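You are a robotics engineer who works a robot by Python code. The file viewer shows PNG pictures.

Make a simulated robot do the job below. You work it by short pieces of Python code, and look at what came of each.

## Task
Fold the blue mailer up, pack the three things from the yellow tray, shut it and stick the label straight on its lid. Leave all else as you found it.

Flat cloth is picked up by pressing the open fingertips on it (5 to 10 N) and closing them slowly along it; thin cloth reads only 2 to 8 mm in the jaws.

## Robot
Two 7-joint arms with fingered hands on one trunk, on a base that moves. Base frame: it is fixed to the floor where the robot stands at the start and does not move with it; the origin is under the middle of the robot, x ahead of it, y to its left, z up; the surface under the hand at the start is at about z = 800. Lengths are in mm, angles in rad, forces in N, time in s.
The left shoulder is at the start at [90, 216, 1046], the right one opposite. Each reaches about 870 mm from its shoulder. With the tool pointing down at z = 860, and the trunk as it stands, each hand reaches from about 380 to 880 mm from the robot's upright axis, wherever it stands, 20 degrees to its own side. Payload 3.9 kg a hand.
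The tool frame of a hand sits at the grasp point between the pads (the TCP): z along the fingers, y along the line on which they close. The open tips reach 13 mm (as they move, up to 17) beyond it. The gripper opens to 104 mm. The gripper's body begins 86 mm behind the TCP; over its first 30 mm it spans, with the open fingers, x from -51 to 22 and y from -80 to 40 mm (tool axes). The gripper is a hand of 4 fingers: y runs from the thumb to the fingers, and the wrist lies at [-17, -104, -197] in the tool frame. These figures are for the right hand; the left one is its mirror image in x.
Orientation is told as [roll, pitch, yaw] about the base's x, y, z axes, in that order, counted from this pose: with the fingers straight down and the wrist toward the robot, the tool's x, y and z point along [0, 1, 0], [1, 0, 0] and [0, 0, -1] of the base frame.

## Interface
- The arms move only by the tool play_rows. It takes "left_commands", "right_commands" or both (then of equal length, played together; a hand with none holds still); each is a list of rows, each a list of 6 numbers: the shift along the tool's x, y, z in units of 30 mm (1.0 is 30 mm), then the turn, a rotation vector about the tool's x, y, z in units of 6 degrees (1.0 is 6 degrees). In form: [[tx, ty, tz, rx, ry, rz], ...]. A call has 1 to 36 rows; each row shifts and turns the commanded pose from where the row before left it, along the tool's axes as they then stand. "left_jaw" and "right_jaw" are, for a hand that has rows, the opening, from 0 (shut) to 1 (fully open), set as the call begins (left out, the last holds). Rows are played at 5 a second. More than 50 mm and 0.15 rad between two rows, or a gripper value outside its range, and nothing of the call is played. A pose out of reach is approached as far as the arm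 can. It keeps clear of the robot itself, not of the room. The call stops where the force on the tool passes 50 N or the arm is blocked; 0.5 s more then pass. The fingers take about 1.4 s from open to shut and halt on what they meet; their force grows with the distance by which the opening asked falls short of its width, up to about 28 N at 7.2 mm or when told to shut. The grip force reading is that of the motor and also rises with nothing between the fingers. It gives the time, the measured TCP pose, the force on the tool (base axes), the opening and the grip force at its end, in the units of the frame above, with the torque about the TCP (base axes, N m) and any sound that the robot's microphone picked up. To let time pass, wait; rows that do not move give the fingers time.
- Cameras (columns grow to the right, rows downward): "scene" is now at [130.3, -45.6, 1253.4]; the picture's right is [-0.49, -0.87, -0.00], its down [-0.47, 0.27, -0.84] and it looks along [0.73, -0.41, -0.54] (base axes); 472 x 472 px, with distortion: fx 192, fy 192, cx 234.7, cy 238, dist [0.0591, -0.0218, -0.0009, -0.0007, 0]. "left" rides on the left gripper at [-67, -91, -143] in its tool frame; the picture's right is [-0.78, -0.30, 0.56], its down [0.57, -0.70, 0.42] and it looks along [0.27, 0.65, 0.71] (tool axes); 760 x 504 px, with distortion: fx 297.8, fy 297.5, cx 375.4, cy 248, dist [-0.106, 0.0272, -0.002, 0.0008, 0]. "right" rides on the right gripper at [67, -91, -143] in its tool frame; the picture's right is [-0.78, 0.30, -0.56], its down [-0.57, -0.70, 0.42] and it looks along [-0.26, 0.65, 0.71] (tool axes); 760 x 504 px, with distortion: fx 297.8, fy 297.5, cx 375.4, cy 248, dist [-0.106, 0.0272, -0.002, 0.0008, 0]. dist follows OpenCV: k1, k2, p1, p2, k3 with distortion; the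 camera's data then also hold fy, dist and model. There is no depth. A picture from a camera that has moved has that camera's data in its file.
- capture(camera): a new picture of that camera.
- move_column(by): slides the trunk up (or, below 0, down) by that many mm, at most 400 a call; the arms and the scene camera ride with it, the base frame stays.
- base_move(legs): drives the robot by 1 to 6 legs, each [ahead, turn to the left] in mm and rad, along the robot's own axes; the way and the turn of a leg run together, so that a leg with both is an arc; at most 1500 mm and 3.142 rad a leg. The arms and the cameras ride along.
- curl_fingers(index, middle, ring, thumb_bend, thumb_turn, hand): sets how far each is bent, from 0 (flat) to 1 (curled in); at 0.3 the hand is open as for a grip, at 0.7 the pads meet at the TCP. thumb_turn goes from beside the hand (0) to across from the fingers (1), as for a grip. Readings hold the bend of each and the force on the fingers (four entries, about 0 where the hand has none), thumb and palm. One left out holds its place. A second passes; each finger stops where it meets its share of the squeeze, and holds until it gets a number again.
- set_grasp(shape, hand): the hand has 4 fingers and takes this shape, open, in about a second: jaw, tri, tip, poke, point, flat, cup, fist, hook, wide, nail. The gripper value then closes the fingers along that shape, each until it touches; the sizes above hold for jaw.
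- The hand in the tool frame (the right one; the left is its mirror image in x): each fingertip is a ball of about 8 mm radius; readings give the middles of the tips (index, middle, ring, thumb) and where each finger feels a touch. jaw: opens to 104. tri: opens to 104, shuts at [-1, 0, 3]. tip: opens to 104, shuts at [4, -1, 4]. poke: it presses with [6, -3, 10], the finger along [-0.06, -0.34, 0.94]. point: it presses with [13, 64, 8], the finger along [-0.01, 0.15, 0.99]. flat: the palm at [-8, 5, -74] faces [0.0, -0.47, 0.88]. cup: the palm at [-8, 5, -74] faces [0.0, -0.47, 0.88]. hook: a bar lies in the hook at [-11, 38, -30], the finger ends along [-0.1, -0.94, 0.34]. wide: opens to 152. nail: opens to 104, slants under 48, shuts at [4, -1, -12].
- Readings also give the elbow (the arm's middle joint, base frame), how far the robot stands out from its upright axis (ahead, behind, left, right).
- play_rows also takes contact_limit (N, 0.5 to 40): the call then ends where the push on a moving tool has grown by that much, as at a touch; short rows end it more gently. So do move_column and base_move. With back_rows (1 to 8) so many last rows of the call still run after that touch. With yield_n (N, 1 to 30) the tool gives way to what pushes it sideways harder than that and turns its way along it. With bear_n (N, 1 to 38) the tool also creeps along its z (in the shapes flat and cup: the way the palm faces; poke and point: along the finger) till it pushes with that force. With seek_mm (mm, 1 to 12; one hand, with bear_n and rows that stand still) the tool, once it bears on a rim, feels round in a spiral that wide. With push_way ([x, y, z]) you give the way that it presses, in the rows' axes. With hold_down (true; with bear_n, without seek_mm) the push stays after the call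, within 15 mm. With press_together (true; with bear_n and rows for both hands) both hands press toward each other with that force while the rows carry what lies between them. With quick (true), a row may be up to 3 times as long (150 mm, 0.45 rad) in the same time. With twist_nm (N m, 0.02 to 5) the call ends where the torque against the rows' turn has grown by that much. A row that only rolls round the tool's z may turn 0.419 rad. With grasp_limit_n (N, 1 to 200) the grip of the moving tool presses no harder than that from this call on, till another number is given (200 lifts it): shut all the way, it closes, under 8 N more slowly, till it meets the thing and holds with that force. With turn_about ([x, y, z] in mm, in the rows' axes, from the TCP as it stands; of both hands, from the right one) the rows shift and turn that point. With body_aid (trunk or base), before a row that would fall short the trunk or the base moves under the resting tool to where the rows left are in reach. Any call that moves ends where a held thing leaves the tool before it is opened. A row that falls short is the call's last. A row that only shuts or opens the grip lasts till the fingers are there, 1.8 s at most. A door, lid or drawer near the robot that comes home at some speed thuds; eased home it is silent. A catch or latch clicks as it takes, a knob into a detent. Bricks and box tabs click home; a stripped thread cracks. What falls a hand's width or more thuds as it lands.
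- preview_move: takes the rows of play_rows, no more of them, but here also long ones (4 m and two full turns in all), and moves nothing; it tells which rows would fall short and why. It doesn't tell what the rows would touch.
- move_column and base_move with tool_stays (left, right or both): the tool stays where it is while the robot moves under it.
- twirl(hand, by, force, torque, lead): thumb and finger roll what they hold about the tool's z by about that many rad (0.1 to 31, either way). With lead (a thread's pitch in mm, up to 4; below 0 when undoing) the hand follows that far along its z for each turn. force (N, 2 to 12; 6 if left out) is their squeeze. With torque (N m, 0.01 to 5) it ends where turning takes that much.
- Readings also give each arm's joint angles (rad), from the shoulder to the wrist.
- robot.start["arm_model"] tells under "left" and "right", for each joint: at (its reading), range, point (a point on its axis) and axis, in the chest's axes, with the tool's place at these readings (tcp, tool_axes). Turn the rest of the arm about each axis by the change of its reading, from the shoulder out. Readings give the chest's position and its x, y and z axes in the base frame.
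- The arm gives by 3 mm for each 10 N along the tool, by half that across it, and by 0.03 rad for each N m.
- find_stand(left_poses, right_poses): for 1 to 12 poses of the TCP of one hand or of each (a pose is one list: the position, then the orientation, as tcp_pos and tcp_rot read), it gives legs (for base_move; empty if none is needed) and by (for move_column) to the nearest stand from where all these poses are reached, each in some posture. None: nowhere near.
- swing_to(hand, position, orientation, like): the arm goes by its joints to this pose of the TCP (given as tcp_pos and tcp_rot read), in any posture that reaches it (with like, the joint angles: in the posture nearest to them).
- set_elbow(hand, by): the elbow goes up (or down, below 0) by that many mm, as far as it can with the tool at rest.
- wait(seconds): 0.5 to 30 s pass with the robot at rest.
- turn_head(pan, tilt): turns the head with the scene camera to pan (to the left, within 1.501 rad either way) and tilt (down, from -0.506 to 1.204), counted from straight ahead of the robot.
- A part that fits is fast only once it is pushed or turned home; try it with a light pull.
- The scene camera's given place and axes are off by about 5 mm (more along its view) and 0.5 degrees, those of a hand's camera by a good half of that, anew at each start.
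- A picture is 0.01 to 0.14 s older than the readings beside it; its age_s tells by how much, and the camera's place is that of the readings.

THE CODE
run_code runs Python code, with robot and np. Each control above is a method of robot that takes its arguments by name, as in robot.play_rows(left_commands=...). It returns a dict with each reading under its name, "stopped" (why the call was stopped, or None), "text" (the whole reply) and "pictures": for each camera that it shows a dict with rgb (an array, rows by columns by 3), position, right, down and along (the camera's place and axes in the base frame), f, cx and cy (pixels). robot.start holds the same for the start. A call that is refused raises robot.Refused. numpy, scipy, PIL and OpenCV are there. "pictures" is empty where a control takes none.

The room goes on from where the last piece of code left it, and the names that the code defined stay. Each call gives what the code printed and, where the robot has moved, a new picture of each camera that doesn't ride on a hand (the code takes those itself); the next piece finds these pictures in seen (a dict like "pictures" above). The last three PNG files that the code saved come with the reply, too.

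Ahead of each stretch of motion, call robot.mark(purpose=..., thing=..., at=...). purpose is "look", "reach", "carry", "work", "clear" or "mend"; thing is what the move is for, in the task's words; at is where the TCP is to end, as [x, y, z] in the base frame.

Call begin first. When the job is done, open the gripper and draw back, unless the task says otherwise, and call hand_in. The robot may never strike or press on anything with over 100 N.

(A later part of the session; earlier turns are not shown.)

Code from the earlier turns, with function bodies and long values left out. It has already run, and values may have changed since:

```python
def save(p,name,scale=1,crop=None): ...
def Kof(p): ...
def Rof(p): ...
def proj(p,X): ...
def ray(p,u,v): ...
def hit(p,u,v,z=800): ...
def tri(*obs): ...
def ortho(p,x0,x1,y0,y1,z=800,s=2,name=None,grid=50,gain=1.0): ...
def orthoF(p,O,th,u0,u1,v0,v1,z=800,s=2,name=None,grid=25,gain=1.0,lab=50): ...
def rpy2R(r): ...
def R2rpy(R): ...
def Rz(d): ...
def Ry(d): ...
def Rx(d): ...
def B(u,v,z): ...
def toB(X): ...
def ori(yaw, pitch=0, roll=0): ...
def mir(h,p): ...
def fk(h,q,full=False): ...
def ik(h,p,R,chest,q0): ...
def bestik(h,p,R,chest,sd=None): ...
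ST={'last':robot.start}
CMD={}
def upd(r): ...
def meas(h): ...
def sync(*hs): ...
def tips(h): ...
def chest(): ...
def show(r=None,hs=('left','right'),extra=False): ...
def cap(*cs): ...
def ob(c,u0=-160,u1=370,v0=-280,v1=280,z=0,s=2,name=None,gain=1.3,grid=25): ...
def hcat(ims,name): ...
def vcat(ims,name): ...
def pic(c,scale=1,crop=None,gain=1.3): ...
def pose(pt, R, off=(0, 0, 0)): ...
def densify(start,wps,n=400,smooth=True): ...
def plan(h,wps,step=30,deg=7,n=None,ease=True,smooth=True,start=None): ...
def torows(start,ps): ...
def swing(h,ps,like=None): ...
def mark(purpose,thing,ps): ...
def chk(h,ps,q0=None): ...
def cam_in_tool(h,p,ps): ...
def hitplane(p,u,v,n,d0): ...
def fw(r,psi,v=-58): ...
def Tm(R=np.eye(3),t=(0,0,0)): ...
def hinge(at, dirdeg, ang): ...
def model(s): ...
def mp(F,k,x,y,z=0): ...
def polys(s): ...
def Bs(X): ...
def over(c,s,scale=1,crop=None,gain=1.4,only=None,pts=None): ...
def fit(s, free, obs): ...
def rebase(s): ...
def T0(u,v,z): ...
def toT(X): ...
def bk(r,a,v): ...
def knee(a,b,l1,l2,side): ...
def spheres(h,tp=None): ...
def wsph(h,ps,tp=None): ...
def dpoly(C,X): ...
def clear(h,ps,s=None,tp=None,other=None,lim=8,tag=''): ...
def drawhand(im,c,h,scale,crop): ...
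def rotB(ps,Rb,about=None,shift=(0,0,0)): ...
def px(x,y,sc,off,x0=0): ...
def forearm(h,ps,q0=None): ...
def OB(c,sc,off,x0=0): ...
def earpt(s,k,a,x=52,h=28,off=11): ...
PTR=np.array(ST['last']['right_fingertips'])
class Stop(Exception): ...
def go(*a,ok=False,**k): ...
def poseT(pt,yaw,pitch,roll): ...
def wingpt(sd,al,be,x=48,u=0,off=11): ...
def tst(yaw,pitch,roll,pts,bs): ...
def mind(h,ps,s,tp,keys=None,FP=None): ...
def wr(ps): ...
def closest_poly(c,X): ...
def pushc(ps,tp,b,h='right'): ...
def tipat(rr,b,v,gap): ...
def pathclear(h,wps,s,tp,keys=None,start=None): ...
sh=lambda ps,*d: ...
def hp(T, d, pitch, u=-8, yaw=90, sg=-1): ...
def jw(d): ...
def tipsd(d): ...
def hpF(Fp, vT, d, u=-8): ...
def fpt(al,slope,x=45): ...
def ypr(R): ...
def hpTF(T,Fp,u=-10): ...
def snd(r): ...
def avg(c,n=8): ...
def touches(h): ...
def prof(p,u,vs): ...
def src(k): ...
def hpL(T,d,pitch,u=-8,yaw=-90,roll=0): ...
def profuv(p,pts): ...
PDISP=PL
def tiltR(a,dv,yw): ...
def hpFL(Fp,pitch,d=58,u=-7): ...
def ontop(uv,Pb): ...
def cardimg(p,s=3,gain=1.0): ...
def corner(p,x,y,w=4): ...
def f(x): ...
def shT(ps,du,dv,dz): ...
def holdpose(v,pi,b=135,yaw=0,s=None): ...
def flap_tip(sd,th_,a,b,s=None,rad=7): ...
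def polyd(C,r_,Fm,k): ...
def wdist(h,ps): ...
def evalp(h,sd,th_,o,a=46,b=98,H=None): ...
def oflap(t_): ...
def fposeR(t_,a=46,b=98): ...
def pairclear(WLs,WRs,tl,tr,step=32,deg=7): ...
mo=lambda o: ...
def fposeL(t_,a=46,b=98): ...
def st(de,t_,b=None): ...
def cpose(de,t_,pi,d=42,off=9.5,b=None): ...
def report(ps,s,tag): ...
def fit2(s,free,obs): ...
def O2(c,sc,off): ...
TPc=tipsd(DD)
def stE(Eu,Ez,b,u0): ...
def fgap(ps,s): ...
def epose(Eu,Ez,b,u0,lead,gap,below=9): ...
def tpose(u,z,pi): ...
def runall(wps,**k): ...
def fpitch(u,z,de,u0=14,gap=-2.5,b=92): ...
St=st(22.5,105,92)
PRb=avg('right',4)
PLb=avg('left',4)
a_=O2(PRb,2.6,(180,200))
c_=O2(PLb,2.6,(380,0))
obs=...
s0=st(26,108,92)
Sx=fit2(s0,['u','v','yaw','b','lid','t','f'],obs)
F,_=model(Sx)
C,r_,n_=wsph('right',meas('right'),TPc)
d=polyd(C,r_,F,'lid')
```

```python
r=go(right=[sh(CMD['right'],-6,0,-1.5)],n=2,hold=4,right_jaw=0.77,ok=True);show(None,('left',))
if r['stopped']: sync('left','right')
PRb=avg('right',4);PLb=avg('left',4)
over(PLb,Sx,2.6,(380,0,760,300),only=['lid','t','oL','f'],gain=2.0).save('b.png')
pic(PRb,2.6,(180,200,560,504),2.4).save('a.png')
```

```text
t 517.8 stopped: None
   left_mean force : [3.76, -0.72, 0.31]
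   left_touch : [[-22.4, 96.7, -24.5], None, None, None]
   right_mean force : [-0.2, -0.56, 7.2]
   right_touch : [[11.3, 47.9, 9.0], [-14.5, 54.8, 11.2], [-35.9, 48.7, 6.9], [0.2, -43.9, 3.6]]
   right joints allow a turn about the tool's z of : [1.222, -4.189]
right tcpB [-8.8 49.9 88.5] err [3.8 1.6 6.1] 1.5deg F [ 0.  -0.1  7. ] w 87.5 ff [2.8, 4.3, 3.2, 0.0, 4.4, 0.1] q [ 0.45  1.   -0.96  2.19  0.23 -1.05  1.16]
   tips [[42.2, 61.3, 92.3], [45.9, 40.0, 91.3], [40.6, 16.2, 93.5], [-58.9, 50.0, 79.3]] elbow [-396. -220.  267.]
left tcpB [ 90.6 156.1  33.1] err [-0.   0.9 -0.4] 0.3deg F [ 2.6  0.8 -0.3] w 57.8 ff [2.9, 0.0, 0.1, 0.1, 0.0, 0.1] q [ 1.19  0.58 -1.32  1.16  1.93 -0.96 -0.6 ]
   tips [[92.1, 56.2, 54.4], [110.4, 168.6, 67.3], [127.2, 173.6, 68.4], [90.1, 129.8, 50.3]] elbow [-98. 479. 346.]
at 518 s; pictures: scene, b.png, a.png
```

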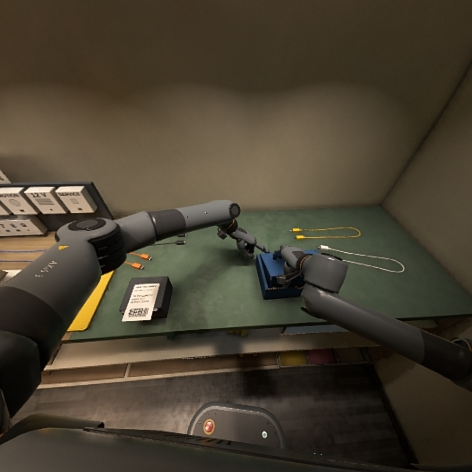

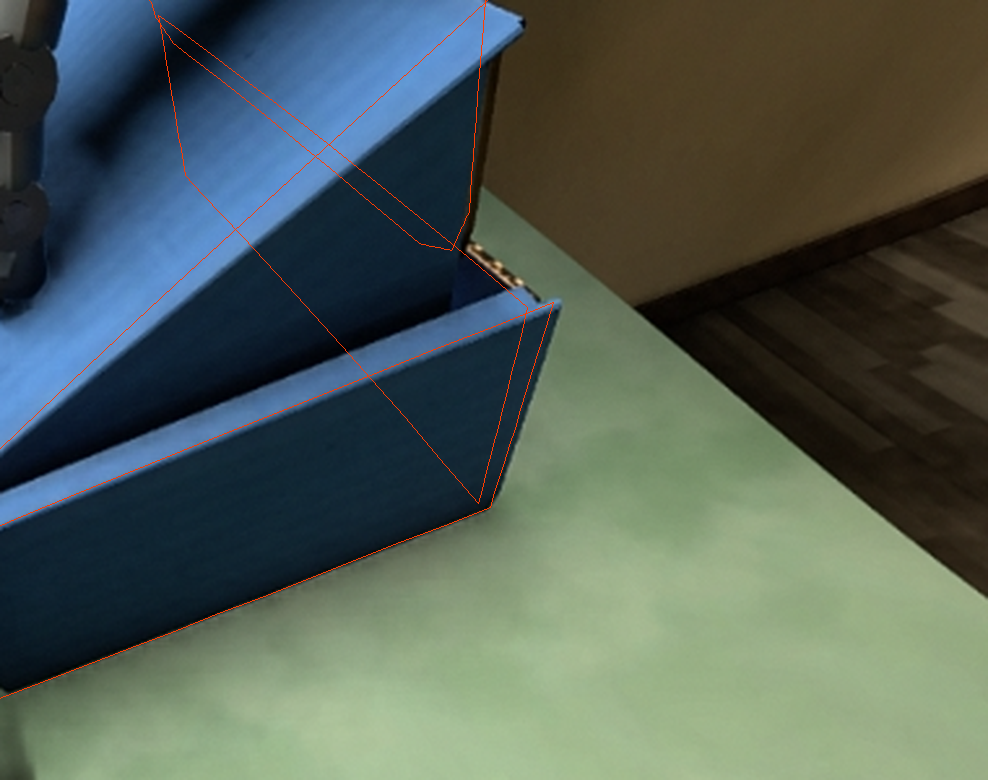

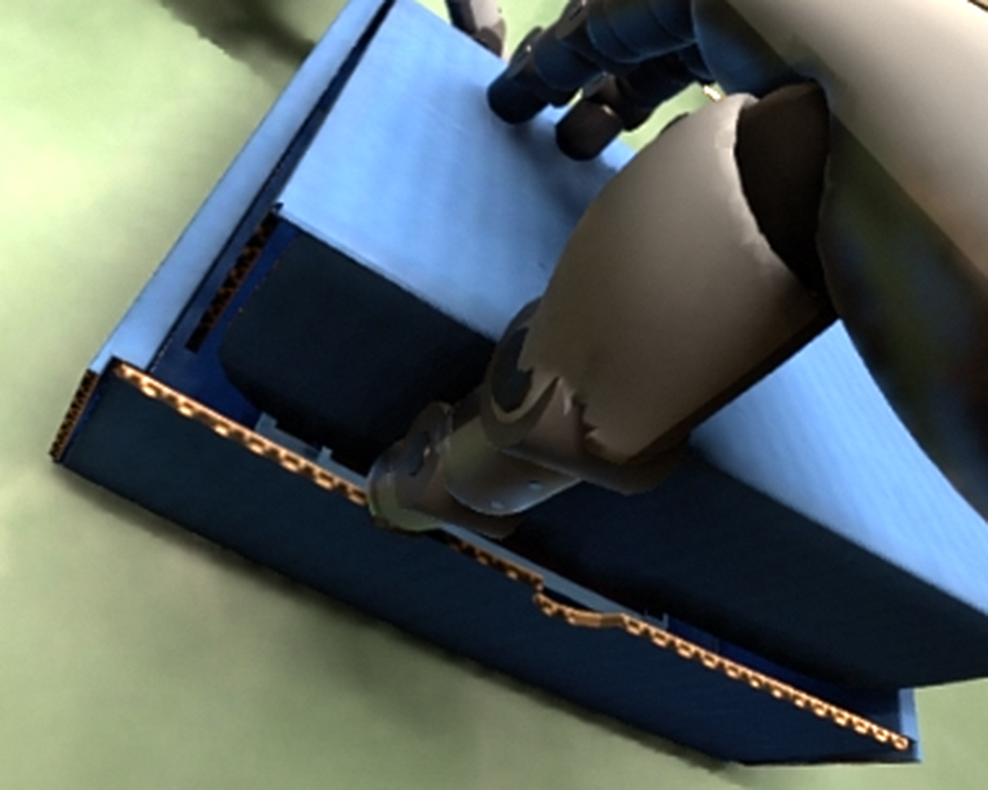

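```python
print(ST['last']['right_bend'])
mark('work','lid of the blue mailer',pose((-70,45,76),ori(0,8,4)))
r=upd(robot.curl_fingers(thumb_bend=0.15,hand='right'));show(r);print(ST['last']['right_bend'],ST['last']['right_fingertips'])
PRb=avg('right',4);PLb=avg('left',4)
pic(PLb,2.6,(380,0,760,300),2.0).save('b.png')
pic(PRb,2.6,(180,200,560,504),2.4).save('a.png')
```

```text
[0.37, 0.34, 0.38, 0.37, 0.99]
t 519.0 stopped: None
   left_mean force : [1.57, -0.21, -0.15]
   left_touch : [[-21.9, 99.1, -28.5], None, None, None]
   right_mean force : [0.05, 0.09, 4.15]
   right_touch : [[11.1, 48.2, 9.9], [-15.7, 56.8, 12.1], None, None]
left tcpB [ 90.8 154.9  33.5] err [ 0.2 -0.4  0. ] 0.2deg F [ 1.5 -0.7  1.4] w 60.6 ff [1.7, 0.0, 0.0, 0.0, 0.0, 0.0] q [ 1.19  0.58 -1.32  1.16  1.93 -0.96 -0.6 ]
   tips [[92.4, 51.8, 59.3], [110.6, 167.3, 67.7], [127.5, 172.2, 68.8], [90.2, 128.6, 50.7]] elbow [-98. 479. 346.]
right tcpB [-9.  49.2 86.8] err [3.7 0.9 4.4] 0.7deg F [1.  0.7 3.5] w 108.7 ff [0.9, 2.0, 0.3, 0.0, 0.0, 0.0] q [ 0.45  1.   -0.96  2.19  0.25 -1.06  1.16]
   tips [[42.1, 60.6, 89.8], [45.9, 38.7, 89.5], [41.3, 15.4, 91.2], [-79.9, 45.5, 82.2]] elbow [-393. -220.  265.]
[0.36, 0.34, 0.38, 0.04, 0.99] [[10.7, 51.1, 4.0], [-11.2, 54.7, 3.3], [-34.3, 50.2, -0.6], [-2.9, -71.0, -4.3]]
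at 519 s; pictures: scene, b.png, a.png
```

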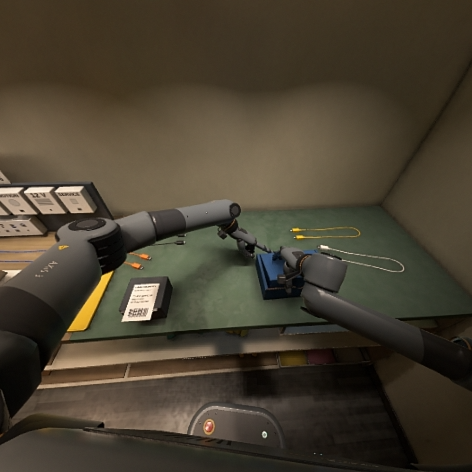

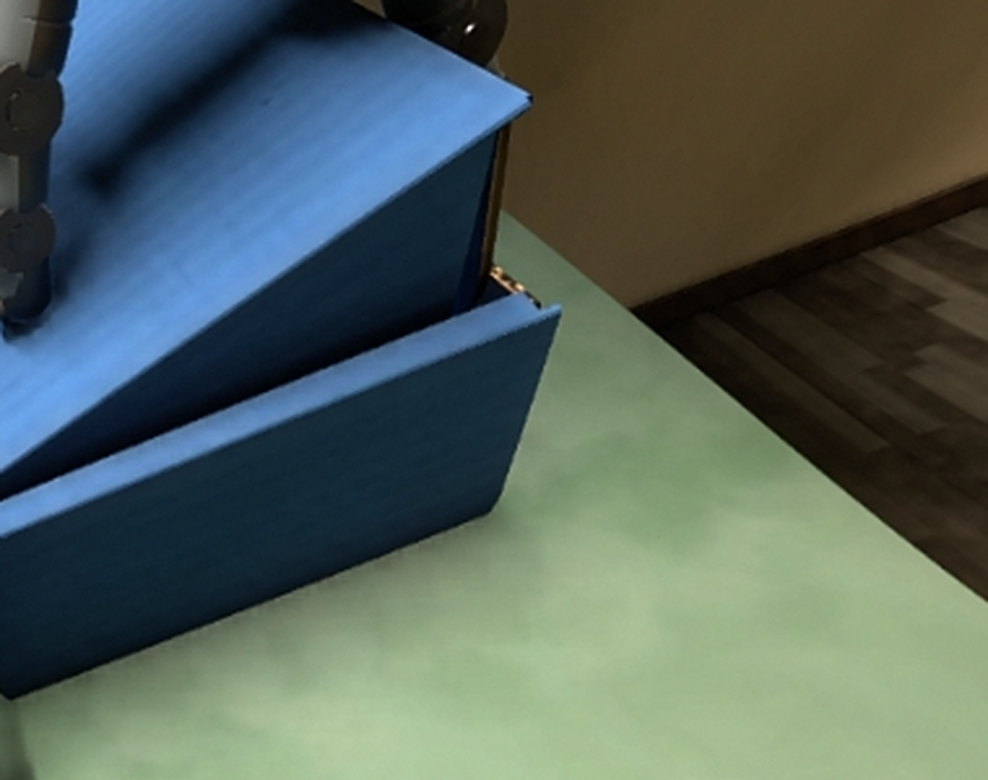

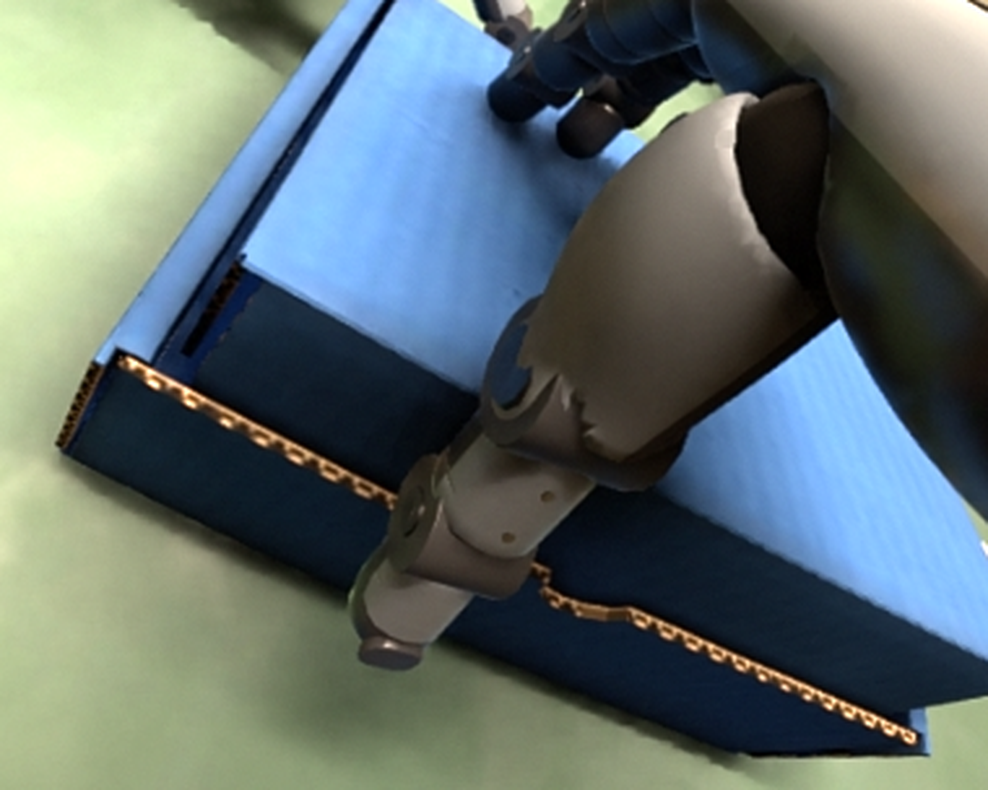

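```python
sync('right')
c=CMD['right']
r=go(right=[sh(c,-25,-8,-3),sh(c,-62,-22,-7)],left=[sh(CMD['left'],12,12,2)],step=9,ok=True)
if r['stopped']: sync('left','right')
r=go(right=[sh(CMD['right'],0,0,-12)],step=3,ease=False,contact_limit=7)
sync('left','right')
PRb=avg('right',4);PLb=avg('left',4)
pic(PLb,2,(300,0,760,300),2.0).save('b.png')
pic(PRb,1.4,None,1.8).save('a.png')
```

```text
t 521.4 stopped: None
   right_touch : [None, [-15.8, 59.7, 11.0], None, None]
   left joints allow a turn about the tool's z of : [0.349, -2.618]
   right joints allow a turn about the tool's z of : [1.222, -0.873]
left tcpB [101.5 167.5  33.8] err [-1.   0.3 -1.7] 0.3deg F [0.  0.4 0.4] w 55.7 ff [0.1, 0.0, 0.1, 0.1, 0.0, 0.0] q [ 1.19  0.58 -1.3   1.1   1.95 -1.   -0.65]
   tips [[101.6, 69.5, 54.9], [121.4, 179.9, 68.0], [138.3, 184.7, 69.1], [100.8, 141.2, 51.0]] elbow [-96. 477. 344.]
right tcpB [-74.6  26.3  78.4] err [-3.7 -0.9 -1.4] 0.1deg F [0.7 0.7 3.9] w 108.2 ff [0.1, 2.9, 0.0, 0.0, 0.0, 0.0] q [ 0.26  1.18 -0.92  2.36  0.15 -0.99  1.23]
   tips [[-23.6, 37.7, 81.4], [-18.2, 16.3, 82.2], [-25.8, -6.3, 82.1], [-145.6, 22.6, 73.8]] elbow [-453. -240.  290.]
t 523.0 stopped: stopped in row 4 (right hand): the force on the tool changed by as much as was asked; the commanded pose now lies on the row's line, as far along as the tool got
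   right_touch : [None, [-15.7, 57.8, 12.8], None, None]
   right joints allow a turn about the tool's z of : [1.222, -0.873]
   stopped in row 4 (right hand) : the force on the tool changed by as much as was asked; the commanded pose now lies on the row's line, as far along as the tool got
right tcpB [-74.3  26.4  71.6] err [0. 0. 0.] 0.0deg F [-0.  -0.3  2.7] w 108.2 ff [0.1, 2.3, 0.1, 0.1, 0.0, 0.0] q [ 0.24  1.16 -0.93  2.34  0.12 -0.98  1.23]
   tips [[-23.3, 37.6, 74.8], [-19.4, 15.5, 74.8], [-25.6, -6.3, 75.6], [-145.3, 22.8, 66.7]] elbow [-456. -243.  282.]
at 523 s; pictures: scene, b.png, a.png
```

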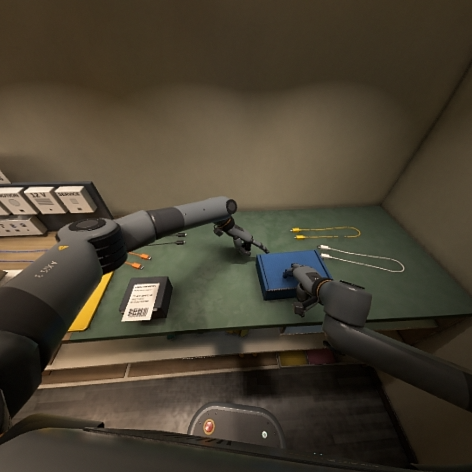

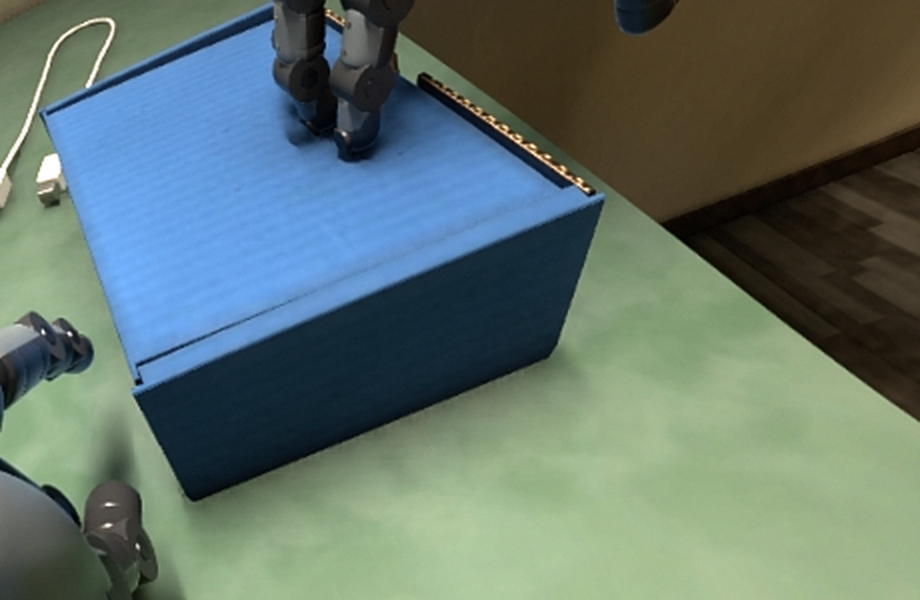

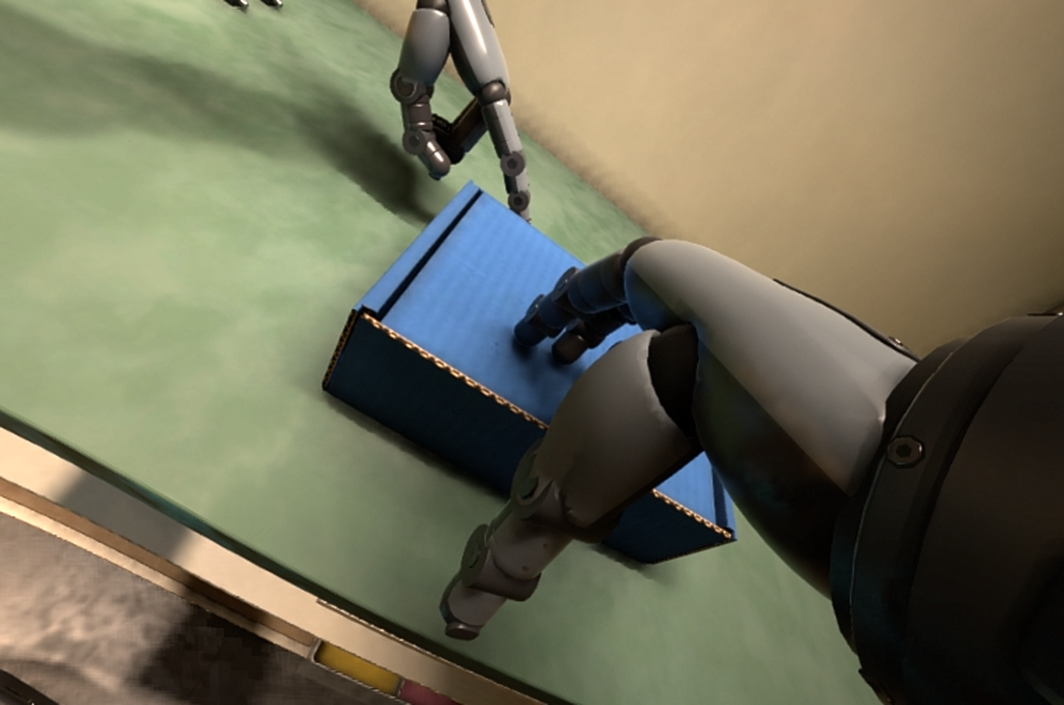

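```python
PS=avg('scene',10)
pic(PS,9,(105,262,190,337),1.1).save('a.png')
pic(PDISP,1.5,None,1.5).save('b.png')
print(toT(PDISP['position']))
try:
    im=cardimg(PLcard) if 'PLcard' in globals() else None
except Exception as e: print(e)
```

```text
[-153.5  293.4  227. ]
at 523 s; pictures: a.png, b.png
```

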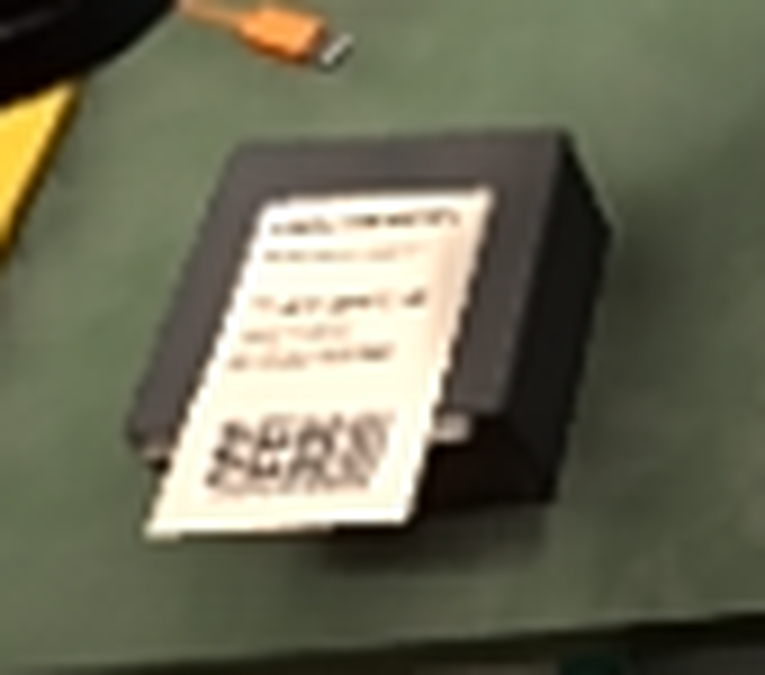

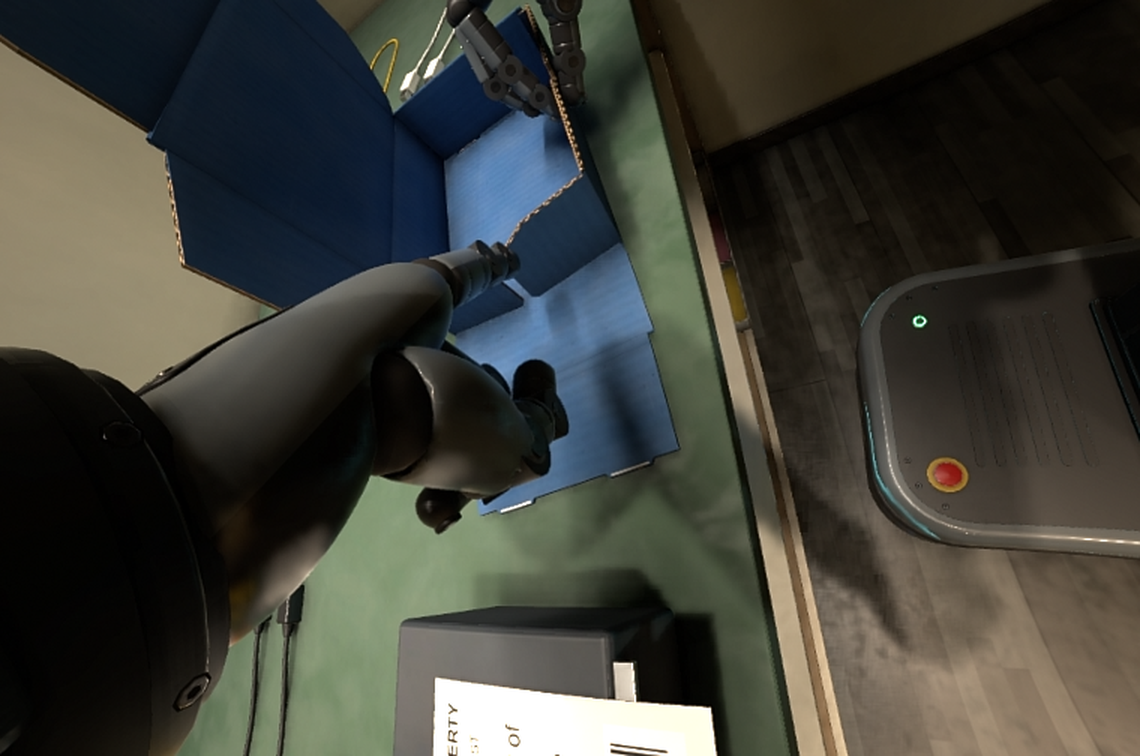

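```python
def pS(x,y): return px(x,y,9,(105,262))
def pD(x,y): return px(x,y,1.5,(0,0))
for nm,a,b in (('far right',pD(436,679),pS(494,188)),('near right',pD(711,708),pS(410,522)),('disp far right top',pD(402,622),pS(568,130)),('disp near right top',pD(610,633),pS(503,408))):
    X,e=tri((PDISP,*a),(PS,*b));print(nm,toT(X).round(1),e)
for z in (60,65,70):
    print(z,[toT(hit(PS,*pS(*q),803+z))[:2].round(1) for q in ((262,200),(494,188),(410,522),(143,536))],[toT(hit(PDISP,*pD(*q),803+z))[:2].round(1) for q in ((436,679),(711,708),(636,663),(613,663))])
```

```text
far right [ -3.5 339.8  78.4] [0.6, 0.6]
near right [-103.5  349.8   40.5] [1.6, 1.6]
disp far right top [ 21.5 320.   76.2] [0.7, 0.7]
disp near right top [-79.6 319.3  70.7] [1.5, 1.5]
60 [array([  5.8, 428.8]), array([  7.7, 347. ]), array([-112.5,  342.9]), array([-113.3,  424.3])] [array([ 15.7, 346.2]), array([-107.8,  342.9]), array([-82.5, 330.8]), array([-73.4, 331.4])]
65 [array([  2.7, 426. ]), array([  4.6, 344.8]), array([-114.5,  340.8]), array([-115.3,  421.5])] [array([ 10.6, 344.6]), array([-109.1,  341.4]), array([-84.6, 329.7]), array([-75.8, 330.3])]
70 [array([ -0.4, 423.1]), array([  1.5, 342.7]), array([-116.5,  338.7]), array([-117.3,  418.7])] [array([  5.6, 343. ]), array([-110.5,  339.9]), array([-86.7, 328.6]), array([-78.2, 329.2])]
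at 523 s; pictures: none, as the robot has not moved
```

```python
S=st(-2,88,91);S.update(u=8,v=1,yaw=0,f=89)
Lpre=poseT((-150,378,72),1.7,85,0)
Lg=poseT((-102,379.5,72),1.7,85,0)
WL=[pose((92,215,75),ori(-78,2,-12)),pose((20,245,105),ori(-45,25,-5)),pose((-120,275,95),ori(-14,60,0)),pose((-178,400,80),ori(-4,80,0)),Lpre]
go(left=WL+[Lg],step=36,deg=7.5,preview=True)
pathclear('left',WL,S,PTR);pathclear('left',WL,S,tipsd(50))
for p_ in plan('left',WL+[Lg],36,7.5)[::3]: clear('left',p_,None,tipsd(50),lim=25)
q=chk('left',plan('left',WL+[Lg],36,7.5)[::3]+[Lg])
Lpl=pose((-35,-10,100),ori(0,72,0))
q=chk('left',[poseT((-130,379,110),1.7,85,0),pose((-130,250,120),ori(0,80,0)),pose((-80,60,125),ori(0,75,0)),Lpl],q)
for z_,pi in ((100,72),(95,72),(90,75),(95,65)):
    print(z_,pi,{k:(round(float(v[0]),1),v[1]) for k,v in mind('left',pose((-35,-10,z_),ori(0,pi,0)),S,tipsd(16),keys=['f','lid']).items()})
```

```text
24 rows: every row is in reach
left fingertips at the last pose, as now bent (base frame): [[509.0, 82.0, 973.0], [495.0, 114.0, 867.0], [494.0, 133.0, 864.0], [512.0, 90.0, 903.0]]
{'b': (10, 'index2', 1), 'lid': (11, 'index2', 2), 'dL': (18, 'index2', 3), 'oL': (19, 'index2', 3), 'sL': (17, 'index2', 3), 'iL': (17, 'index2', 3), 'table': (-58, '', 50)}
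{'b': (12, 'index1', 0), 'lid': (17, 'index1', 0), 'beL': (13, 'index1', 0), 'dL': (18, 'index1', 0), 'oL': (9, 'index1', 0), 'sL': (13, 'index1', 0), 'iL': (16, 'index1', 0), 'table': (-58, '', 50)}
 left [100. 177.  42.] []
 left [ 84. 228.  86.] []
 left [ 42. 240. 103.] []
 left [-12. 251. 104.] []
 left [-85. 259.  99.] []
 left [-140.  304.   91.] []
 left [-179.  403.   80.] []
 left [-153.  496.   72.] []
left [ 99.8 176.8  42.1] err 0.0 [ 1.    0.58 -0.99  1.21  1.65 -1.12 -0.57] elbow [-113.  498.  301.] wrist [154. 276. 235.]
left [ 83.8 227.7  86.2] err 0.0 [ 0.67  0.86 -0.75  1.74  1.44 -0.94 -0.3 ] elbow [-171.  604.  276.] wrist [ 87. 363. 264.]
left [ 42.1 239.8 103. ] err 0.0 [ 0.53  1.19 -1.01  2.12  0.62 -0.41  0.63] elbow [-219.  677.  316.] wrist [-27. 391. 252.]
left [-12.4 250.7 104.1] err 0.0 [ 0.08  1.1  -0.88  2.19 -0.62 -0.49  1.5 ] elbow [-306.  693.  260.] wrist [-151.  389.  210.]
left [-84.6 259.   99.2] err 0.0 [-0.17  0.95 -0.98  2.16 -1.43 -0.86  1.92] elbow [-377.  681.  223.] wrist [-277.  362.  148.]
left [-140.1  304.    90.9] err 0.0 [-0.22  0.9  -1.15  1.98 -1.83 -1.35  2.15] elbow [-398.  672.  213.] wrist [-355.  362.   74.]
left [-178.6  402.7   79.7] err 0.0 [-0.41  0.95 -1.02  1.8  -2.05 -1.66  2.42] elbow [-438.  688.  236.] wrist [-388.  434.   10.]
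left [-153.1  495.8   72. ] err 0.0 [-0.48  1.03 -0.84  1.67 -2.02 -1.74  2.67] elbow [-442.  705.  261.] wrist [-357.  520.  -15.]
left [-114.3  492.6   72. ] err 0.0 [-0.4   1.02 -0.83  1.64 -1.97 -1.67  2.68] elbow [-425.  702.  253.] wrist [-318.  517.  -15.]
left [-142.2  494.   110. ] err 0.0 [-0.51  1.13 -0.81  1.81 -1.97 -1.71  2.62] elbow [-436.  719.  286.] wrist [-346.  518.   23.]
left [-130.  250.  120.] err 0.0 [-0.18  0.53 -1.09  1.76 -2.03 -1.49  2.03] elbow [-409.  588.  151.] wrist [-342.  267.   51.]
left [-80.  60. 125.] err 0.0 [ 0.18 -0.02 -1.19  1.25 -1.82 -1.5   1.86] elbow [-336.  413.  129.] wrist [-297.   77.   75.]
left [-35. -10. 100.] err 0.0 [ 0.48 -0.24 -1.28  0.8  -1.51 -1.58  2.  ] elbow [-289.  330.  168.] wrist [-254.    7.   61.]
100 72 {'f': (2.7, 'thumb'), 'lid': (6.9, 'thumb'), 'table': (18.5, '')}
95 72 {'f': (-2.2, 'thumb'), 'lid': (2.2, 'thumb'), 'table': (13.5, '')}
90 75 {'f': (-9.1, 'thumb'), 'lid': (-4.2, 'thumb'), 'table': (-3.0, '')}
95 65 {'f': (2.3, 'thumb'), 'lid': (6.9, 'thumb'), 'table': (40.5, '')}
at 523 s; pictures: scene
```

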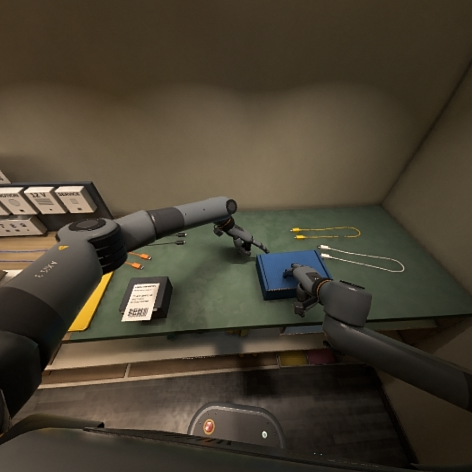

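```python
Rwait=pose((25,-200,150),ori(65,12,0))
WRr=[sh(CMD['right'],0,-4,30),pose((-50,-80,145),ori(25,10,2)),Rwait]
pairclear(WL,WRr,tipsd(50),tipsd(100),36,7.5)
mark('reach','label on the dispenser',Lg)
r=go(left=WL,right=WRr,step=36,deg=7.5,left_jaw=0.33,right_jaw=0.8)
PRb=avg('right',5);PLb=avg('left',5);PS=avg('scene',8)
pic(PLb,1.5,None,1.6).save('b.png');pic(PRb,2.6,(160,20,520,320),1.6).save('a.png');pic(PS,5,(90,240,360,370),1.2).save('c.png')
```

```text
hand-hand [137, 148, 164, 174, 183, 193, 204, 218, 236, 252, 268, 285, 305, 328, 352, 390, 435, 480, 526, 570, 610, 638, 651]
t 528.9 stopped: None
   left joints allow a turn about the tool's z of : [1.745, -1.92]
   right joints allow a turn about the tool's z of : [0.873, -0.873]
left tcpB [-160.1  494.6   72.1] err [2.2 0.3 0.1] 0.2deg F [0.3 0.3 0.2] w 35.2 ff [0.0, 0.1, 0.0, 0.1, 0.0, 0.0] q [-0.08  1.19 -1.5   2.04  1.19  2.01 -0.96]
   tips [[-154.5, 486.4, 96.6], [-153.8, 505.9, 96.5], [-156.8, 527.6, 97.3], [-159.9, 494.4, 45.9]] elbow [-357.  714.  279.]
right tcpB [  26.5 -200.8  145.4] err [ 1.5 -0.8 -4.6] 1.0deg F [-0.6 -0.7 -0.4] w 84.6 ff [0.1, 0.0, 0.1, 0.0, 0.0, 0.0] q [ 0.82  1.19 -0.72  1.21  2.21 -1.31 -1.32]
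   tips [[37.4, -152.3, 152.3], [57.0, -161.2, 152.4], [76.7, -171.7, 155.3], [6.4, -243.4, 131.5]] elbow [-352. -242.  366.]
at 529 s; pictures: scene, b.png, a.png, c.png
```

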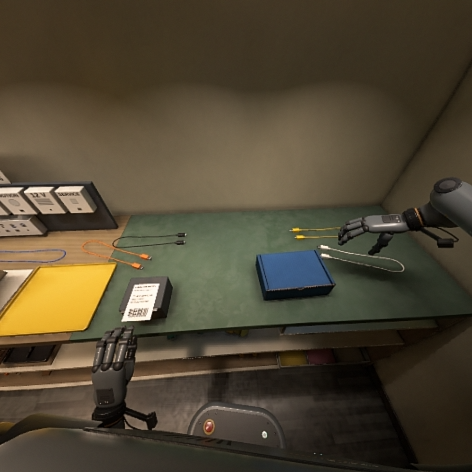

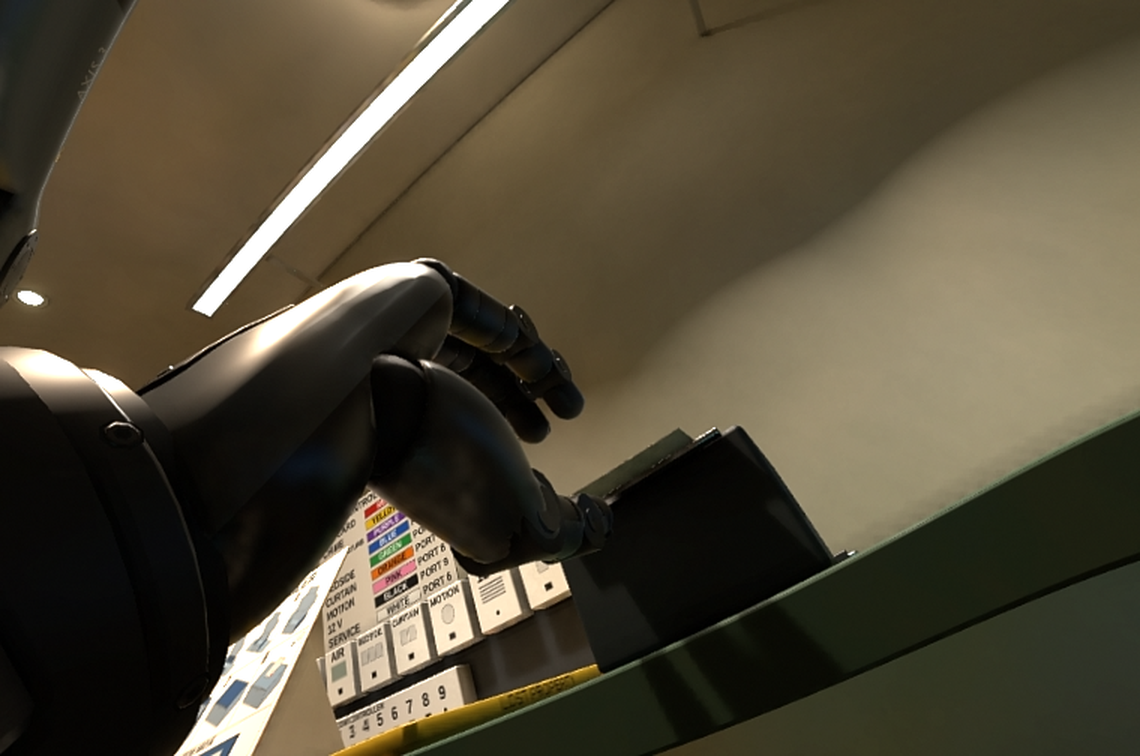

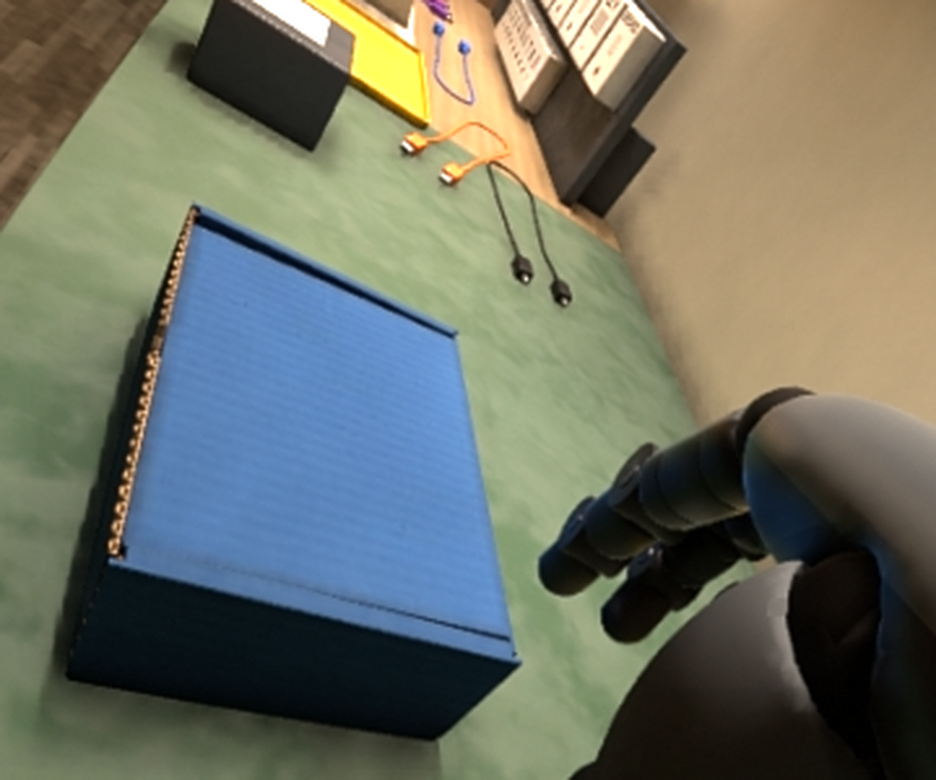

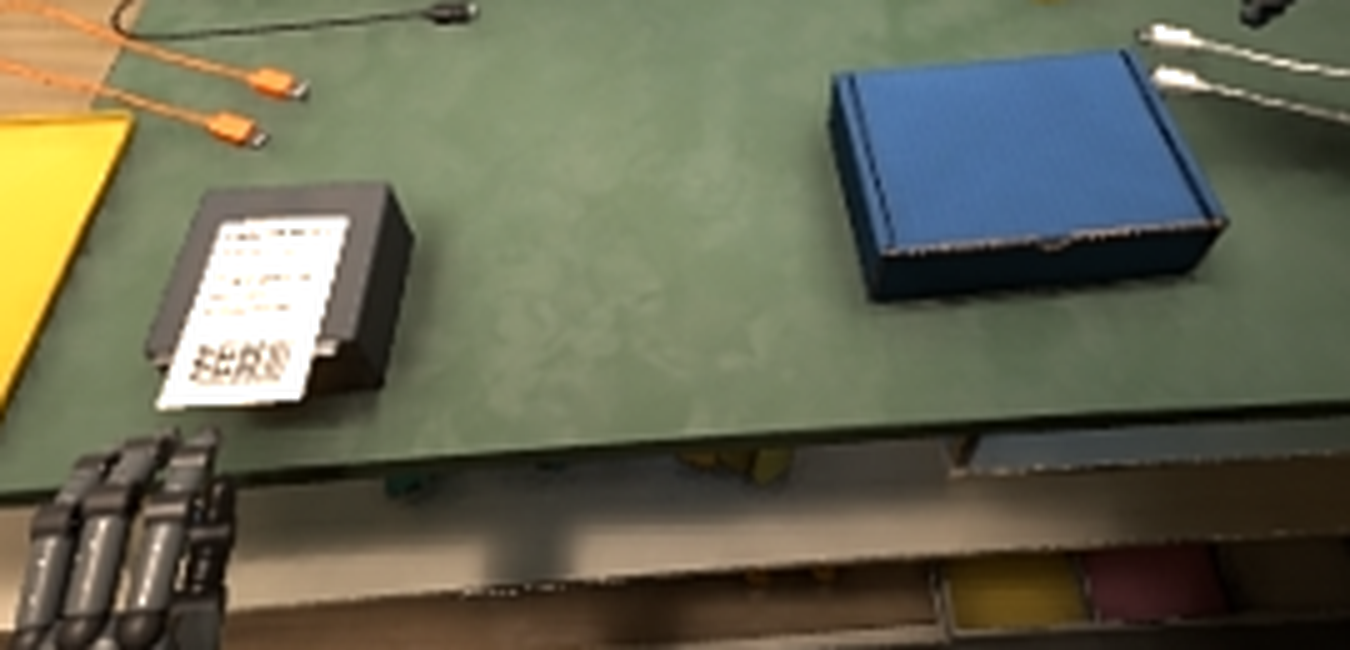

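```python
sync('left','right')
pic(PLb,8,(370,260,520,350),3.0).save('a.png')
pic(PS,12,(112,274,182,330),0.9).save('b.png')
print(toT(meas('left')[0]),toT(PLb['position']))
```

```text
[-147.8  378.5   72.1] [-297.2  307.8   -6.8]
at 529 s; pictures: a.png, b.png
```

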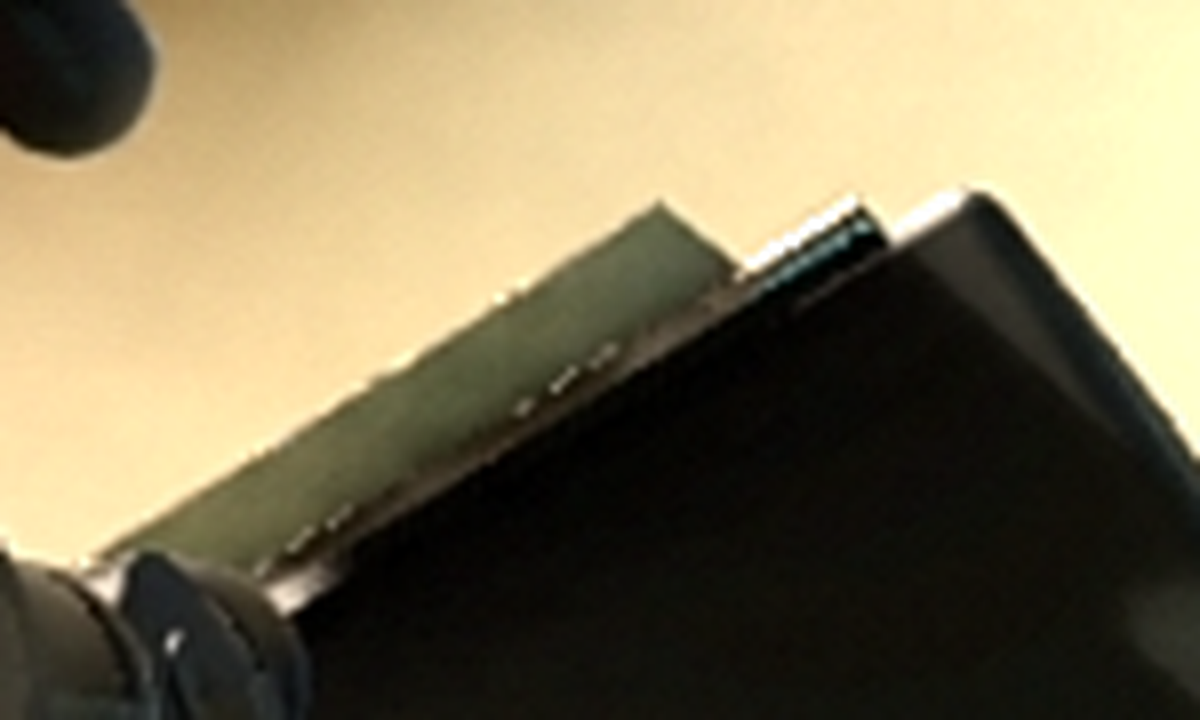

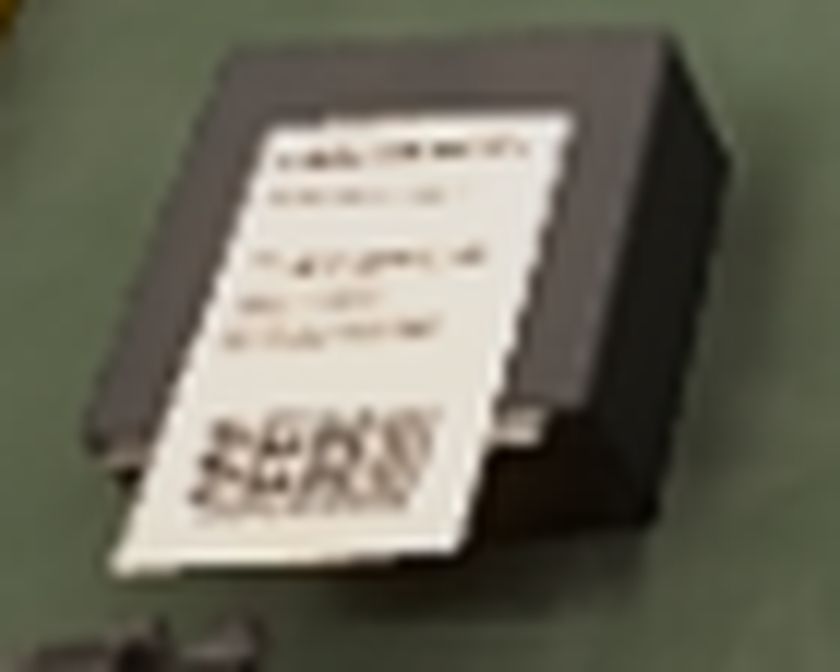

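```python
pL=lambda x,y:px(x,y,8,(370,260));pS=lambda x,y:px(x,y,12,(112,274))
for nm,l,s_,d_ in (('label near right',pL(660,200),pS(460,552),pD(711,708)),('bar front right',pL(857,197),pS(538,442),pD(636,663)),('disp front right top',pL(985,190),pS(587,405),pD(610,633))):
    X,e=tri((PLb,*l),(PS,*s_));X2,e2=tri((PLb,*l),(PDISP,*d_));X3,e3=tri((PLb,*l),(PS,*s_),(PDISP,*d_));print(nm,toT(X).round(1),e,toT(X2).round(1),e2,toT(X3).round(1))
z=70
print([toT(hit(PS,*pS(*q),803+z))[:2].round(1) for q in ((268,125),(574,112),(460,552),(108,573))])
print([toT(hit(PLb,*pL(*q),803+z))[:2].round(1) for q in ((660,200),(100,552),(742,272))])
```

```text
label near right [-116.1  339.2   69.8] [0.1, 0.1] [-111.1  339.7   71.8] [0.3, 0.3] [-113.5  339.5   70.6]
bar front right [-90.9 328.2  70.4] [0.1, 0.1] [-87.4 328.4  71.6] [0.2, 0.2] [-89.1 328.3  70.9]
disp front right top [-81.  319.4  68. ] [0.1, 0.1] [-77.3 319.6  69.3] [0.1, 0.1] [-79.2 319.6  68.7]
[array([ -0.8, 422.2]), array([  0.1, 342.5]), array([-116.2,  339.3]), array([-117.5,  418.2])]
[array([-115.7,  339.2]), array([-118.1,  396.8]), array([-91.8, 340.3])]
at 529 s; pictures: none, as the robot has not moved
```

```python
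for pi in (90,87):
    Lg=poseT((-105.5,378.7,72),1.5,pi,0)
    go(left=[Lg],step=12,preview=True)
Lg=poseT((-105.5,378.7,72),1.5,89,0)
Lpl=pose((-32,-8,100),ori(0,72,0))
WC=[Lg,poseT((-115,378.7,95),1.5,87,0),poseT((-120,330,130),2,82,0),pose((-100,200,135),ori(0,76,0)),pose((-45,10,135),ori(0,73,0)),Lpl]
go(left=WC,step=30,preview=True)
```

```text
6 rows: every row is in reach
left fingertips at the last pose, as now bent (base frame): [[525.0, 85.0, 901.0], [530.0, 104.0, 901.0], [532.0, 125.0, 901.0], [526.0, 94.0, 850.0]]
6 rows: every row is in reach
left fingertips at the last pose, as now bent (base frame): [[526.0, 84.0, 901.0], [531.0, 104.0, 901.0], [533.0, 125.0, 901.0], [525.0, 94.0, 850.0]]
23 rows: left hand would fall short: row 21 (row 21: the arm would meet the robot's body; short by 9.0 mm and 0.0 rad; the last pose is in reach with the trunk moved by -50.0 mm; with body_aid the robot looks for a place from which the rows are in reach)
left fingertips at the last pose, as now bent (base frame): [[505.0, -424.0, 925.0], [510.0, -404.0, 925.0], [510.0, -383.0, 926.0], [491.0, -411.0, 877.0]]
at 529 s; pictures: scene
```

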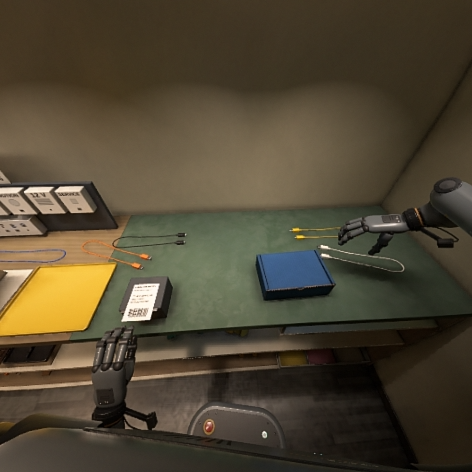

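```python
r=go(left=[Lg],step=12,left_jaw=0.2)
print(toT(meas('left')[0]),toT(Bs(tips('left'))).round(1).tolist())
PLb=avg('left',4);pic(PLb,4,(290,220,560,400),2.6).save('a.png')
```

```text
t 530.5 stopped: None
   left joints allow a turn about the tool's z of : [1.92, -2.269]
left tcpB [-116.9  492.7   73.4] err [0.9 0.6 1.4] 0.2deg F [-1.   0.5 -0.2] w 18.5 ff [0.0, 0.1, 0.1, 0.0, 0.0, 0.0] q [-0.18  1.12 -1.25  1.95  1.16  1.88 -0.87]
   tips [[-113.2, 484.4, 91.5], [-112.6, 503.5, 91.4], [-115.2, 523.1, 91.9], [-114.6, 492.8, 55.2]] elbow [-377.  711.  266.]
[-104.6  379.4   73.4] [[-100.4, 371.4, 91.5], [-101.0, 390.5, 91.4], [-104.9, 409.9, 91.9], [-102.4, 379.7, 55.2]]
at 530 s; pictures: scene, a.png
```

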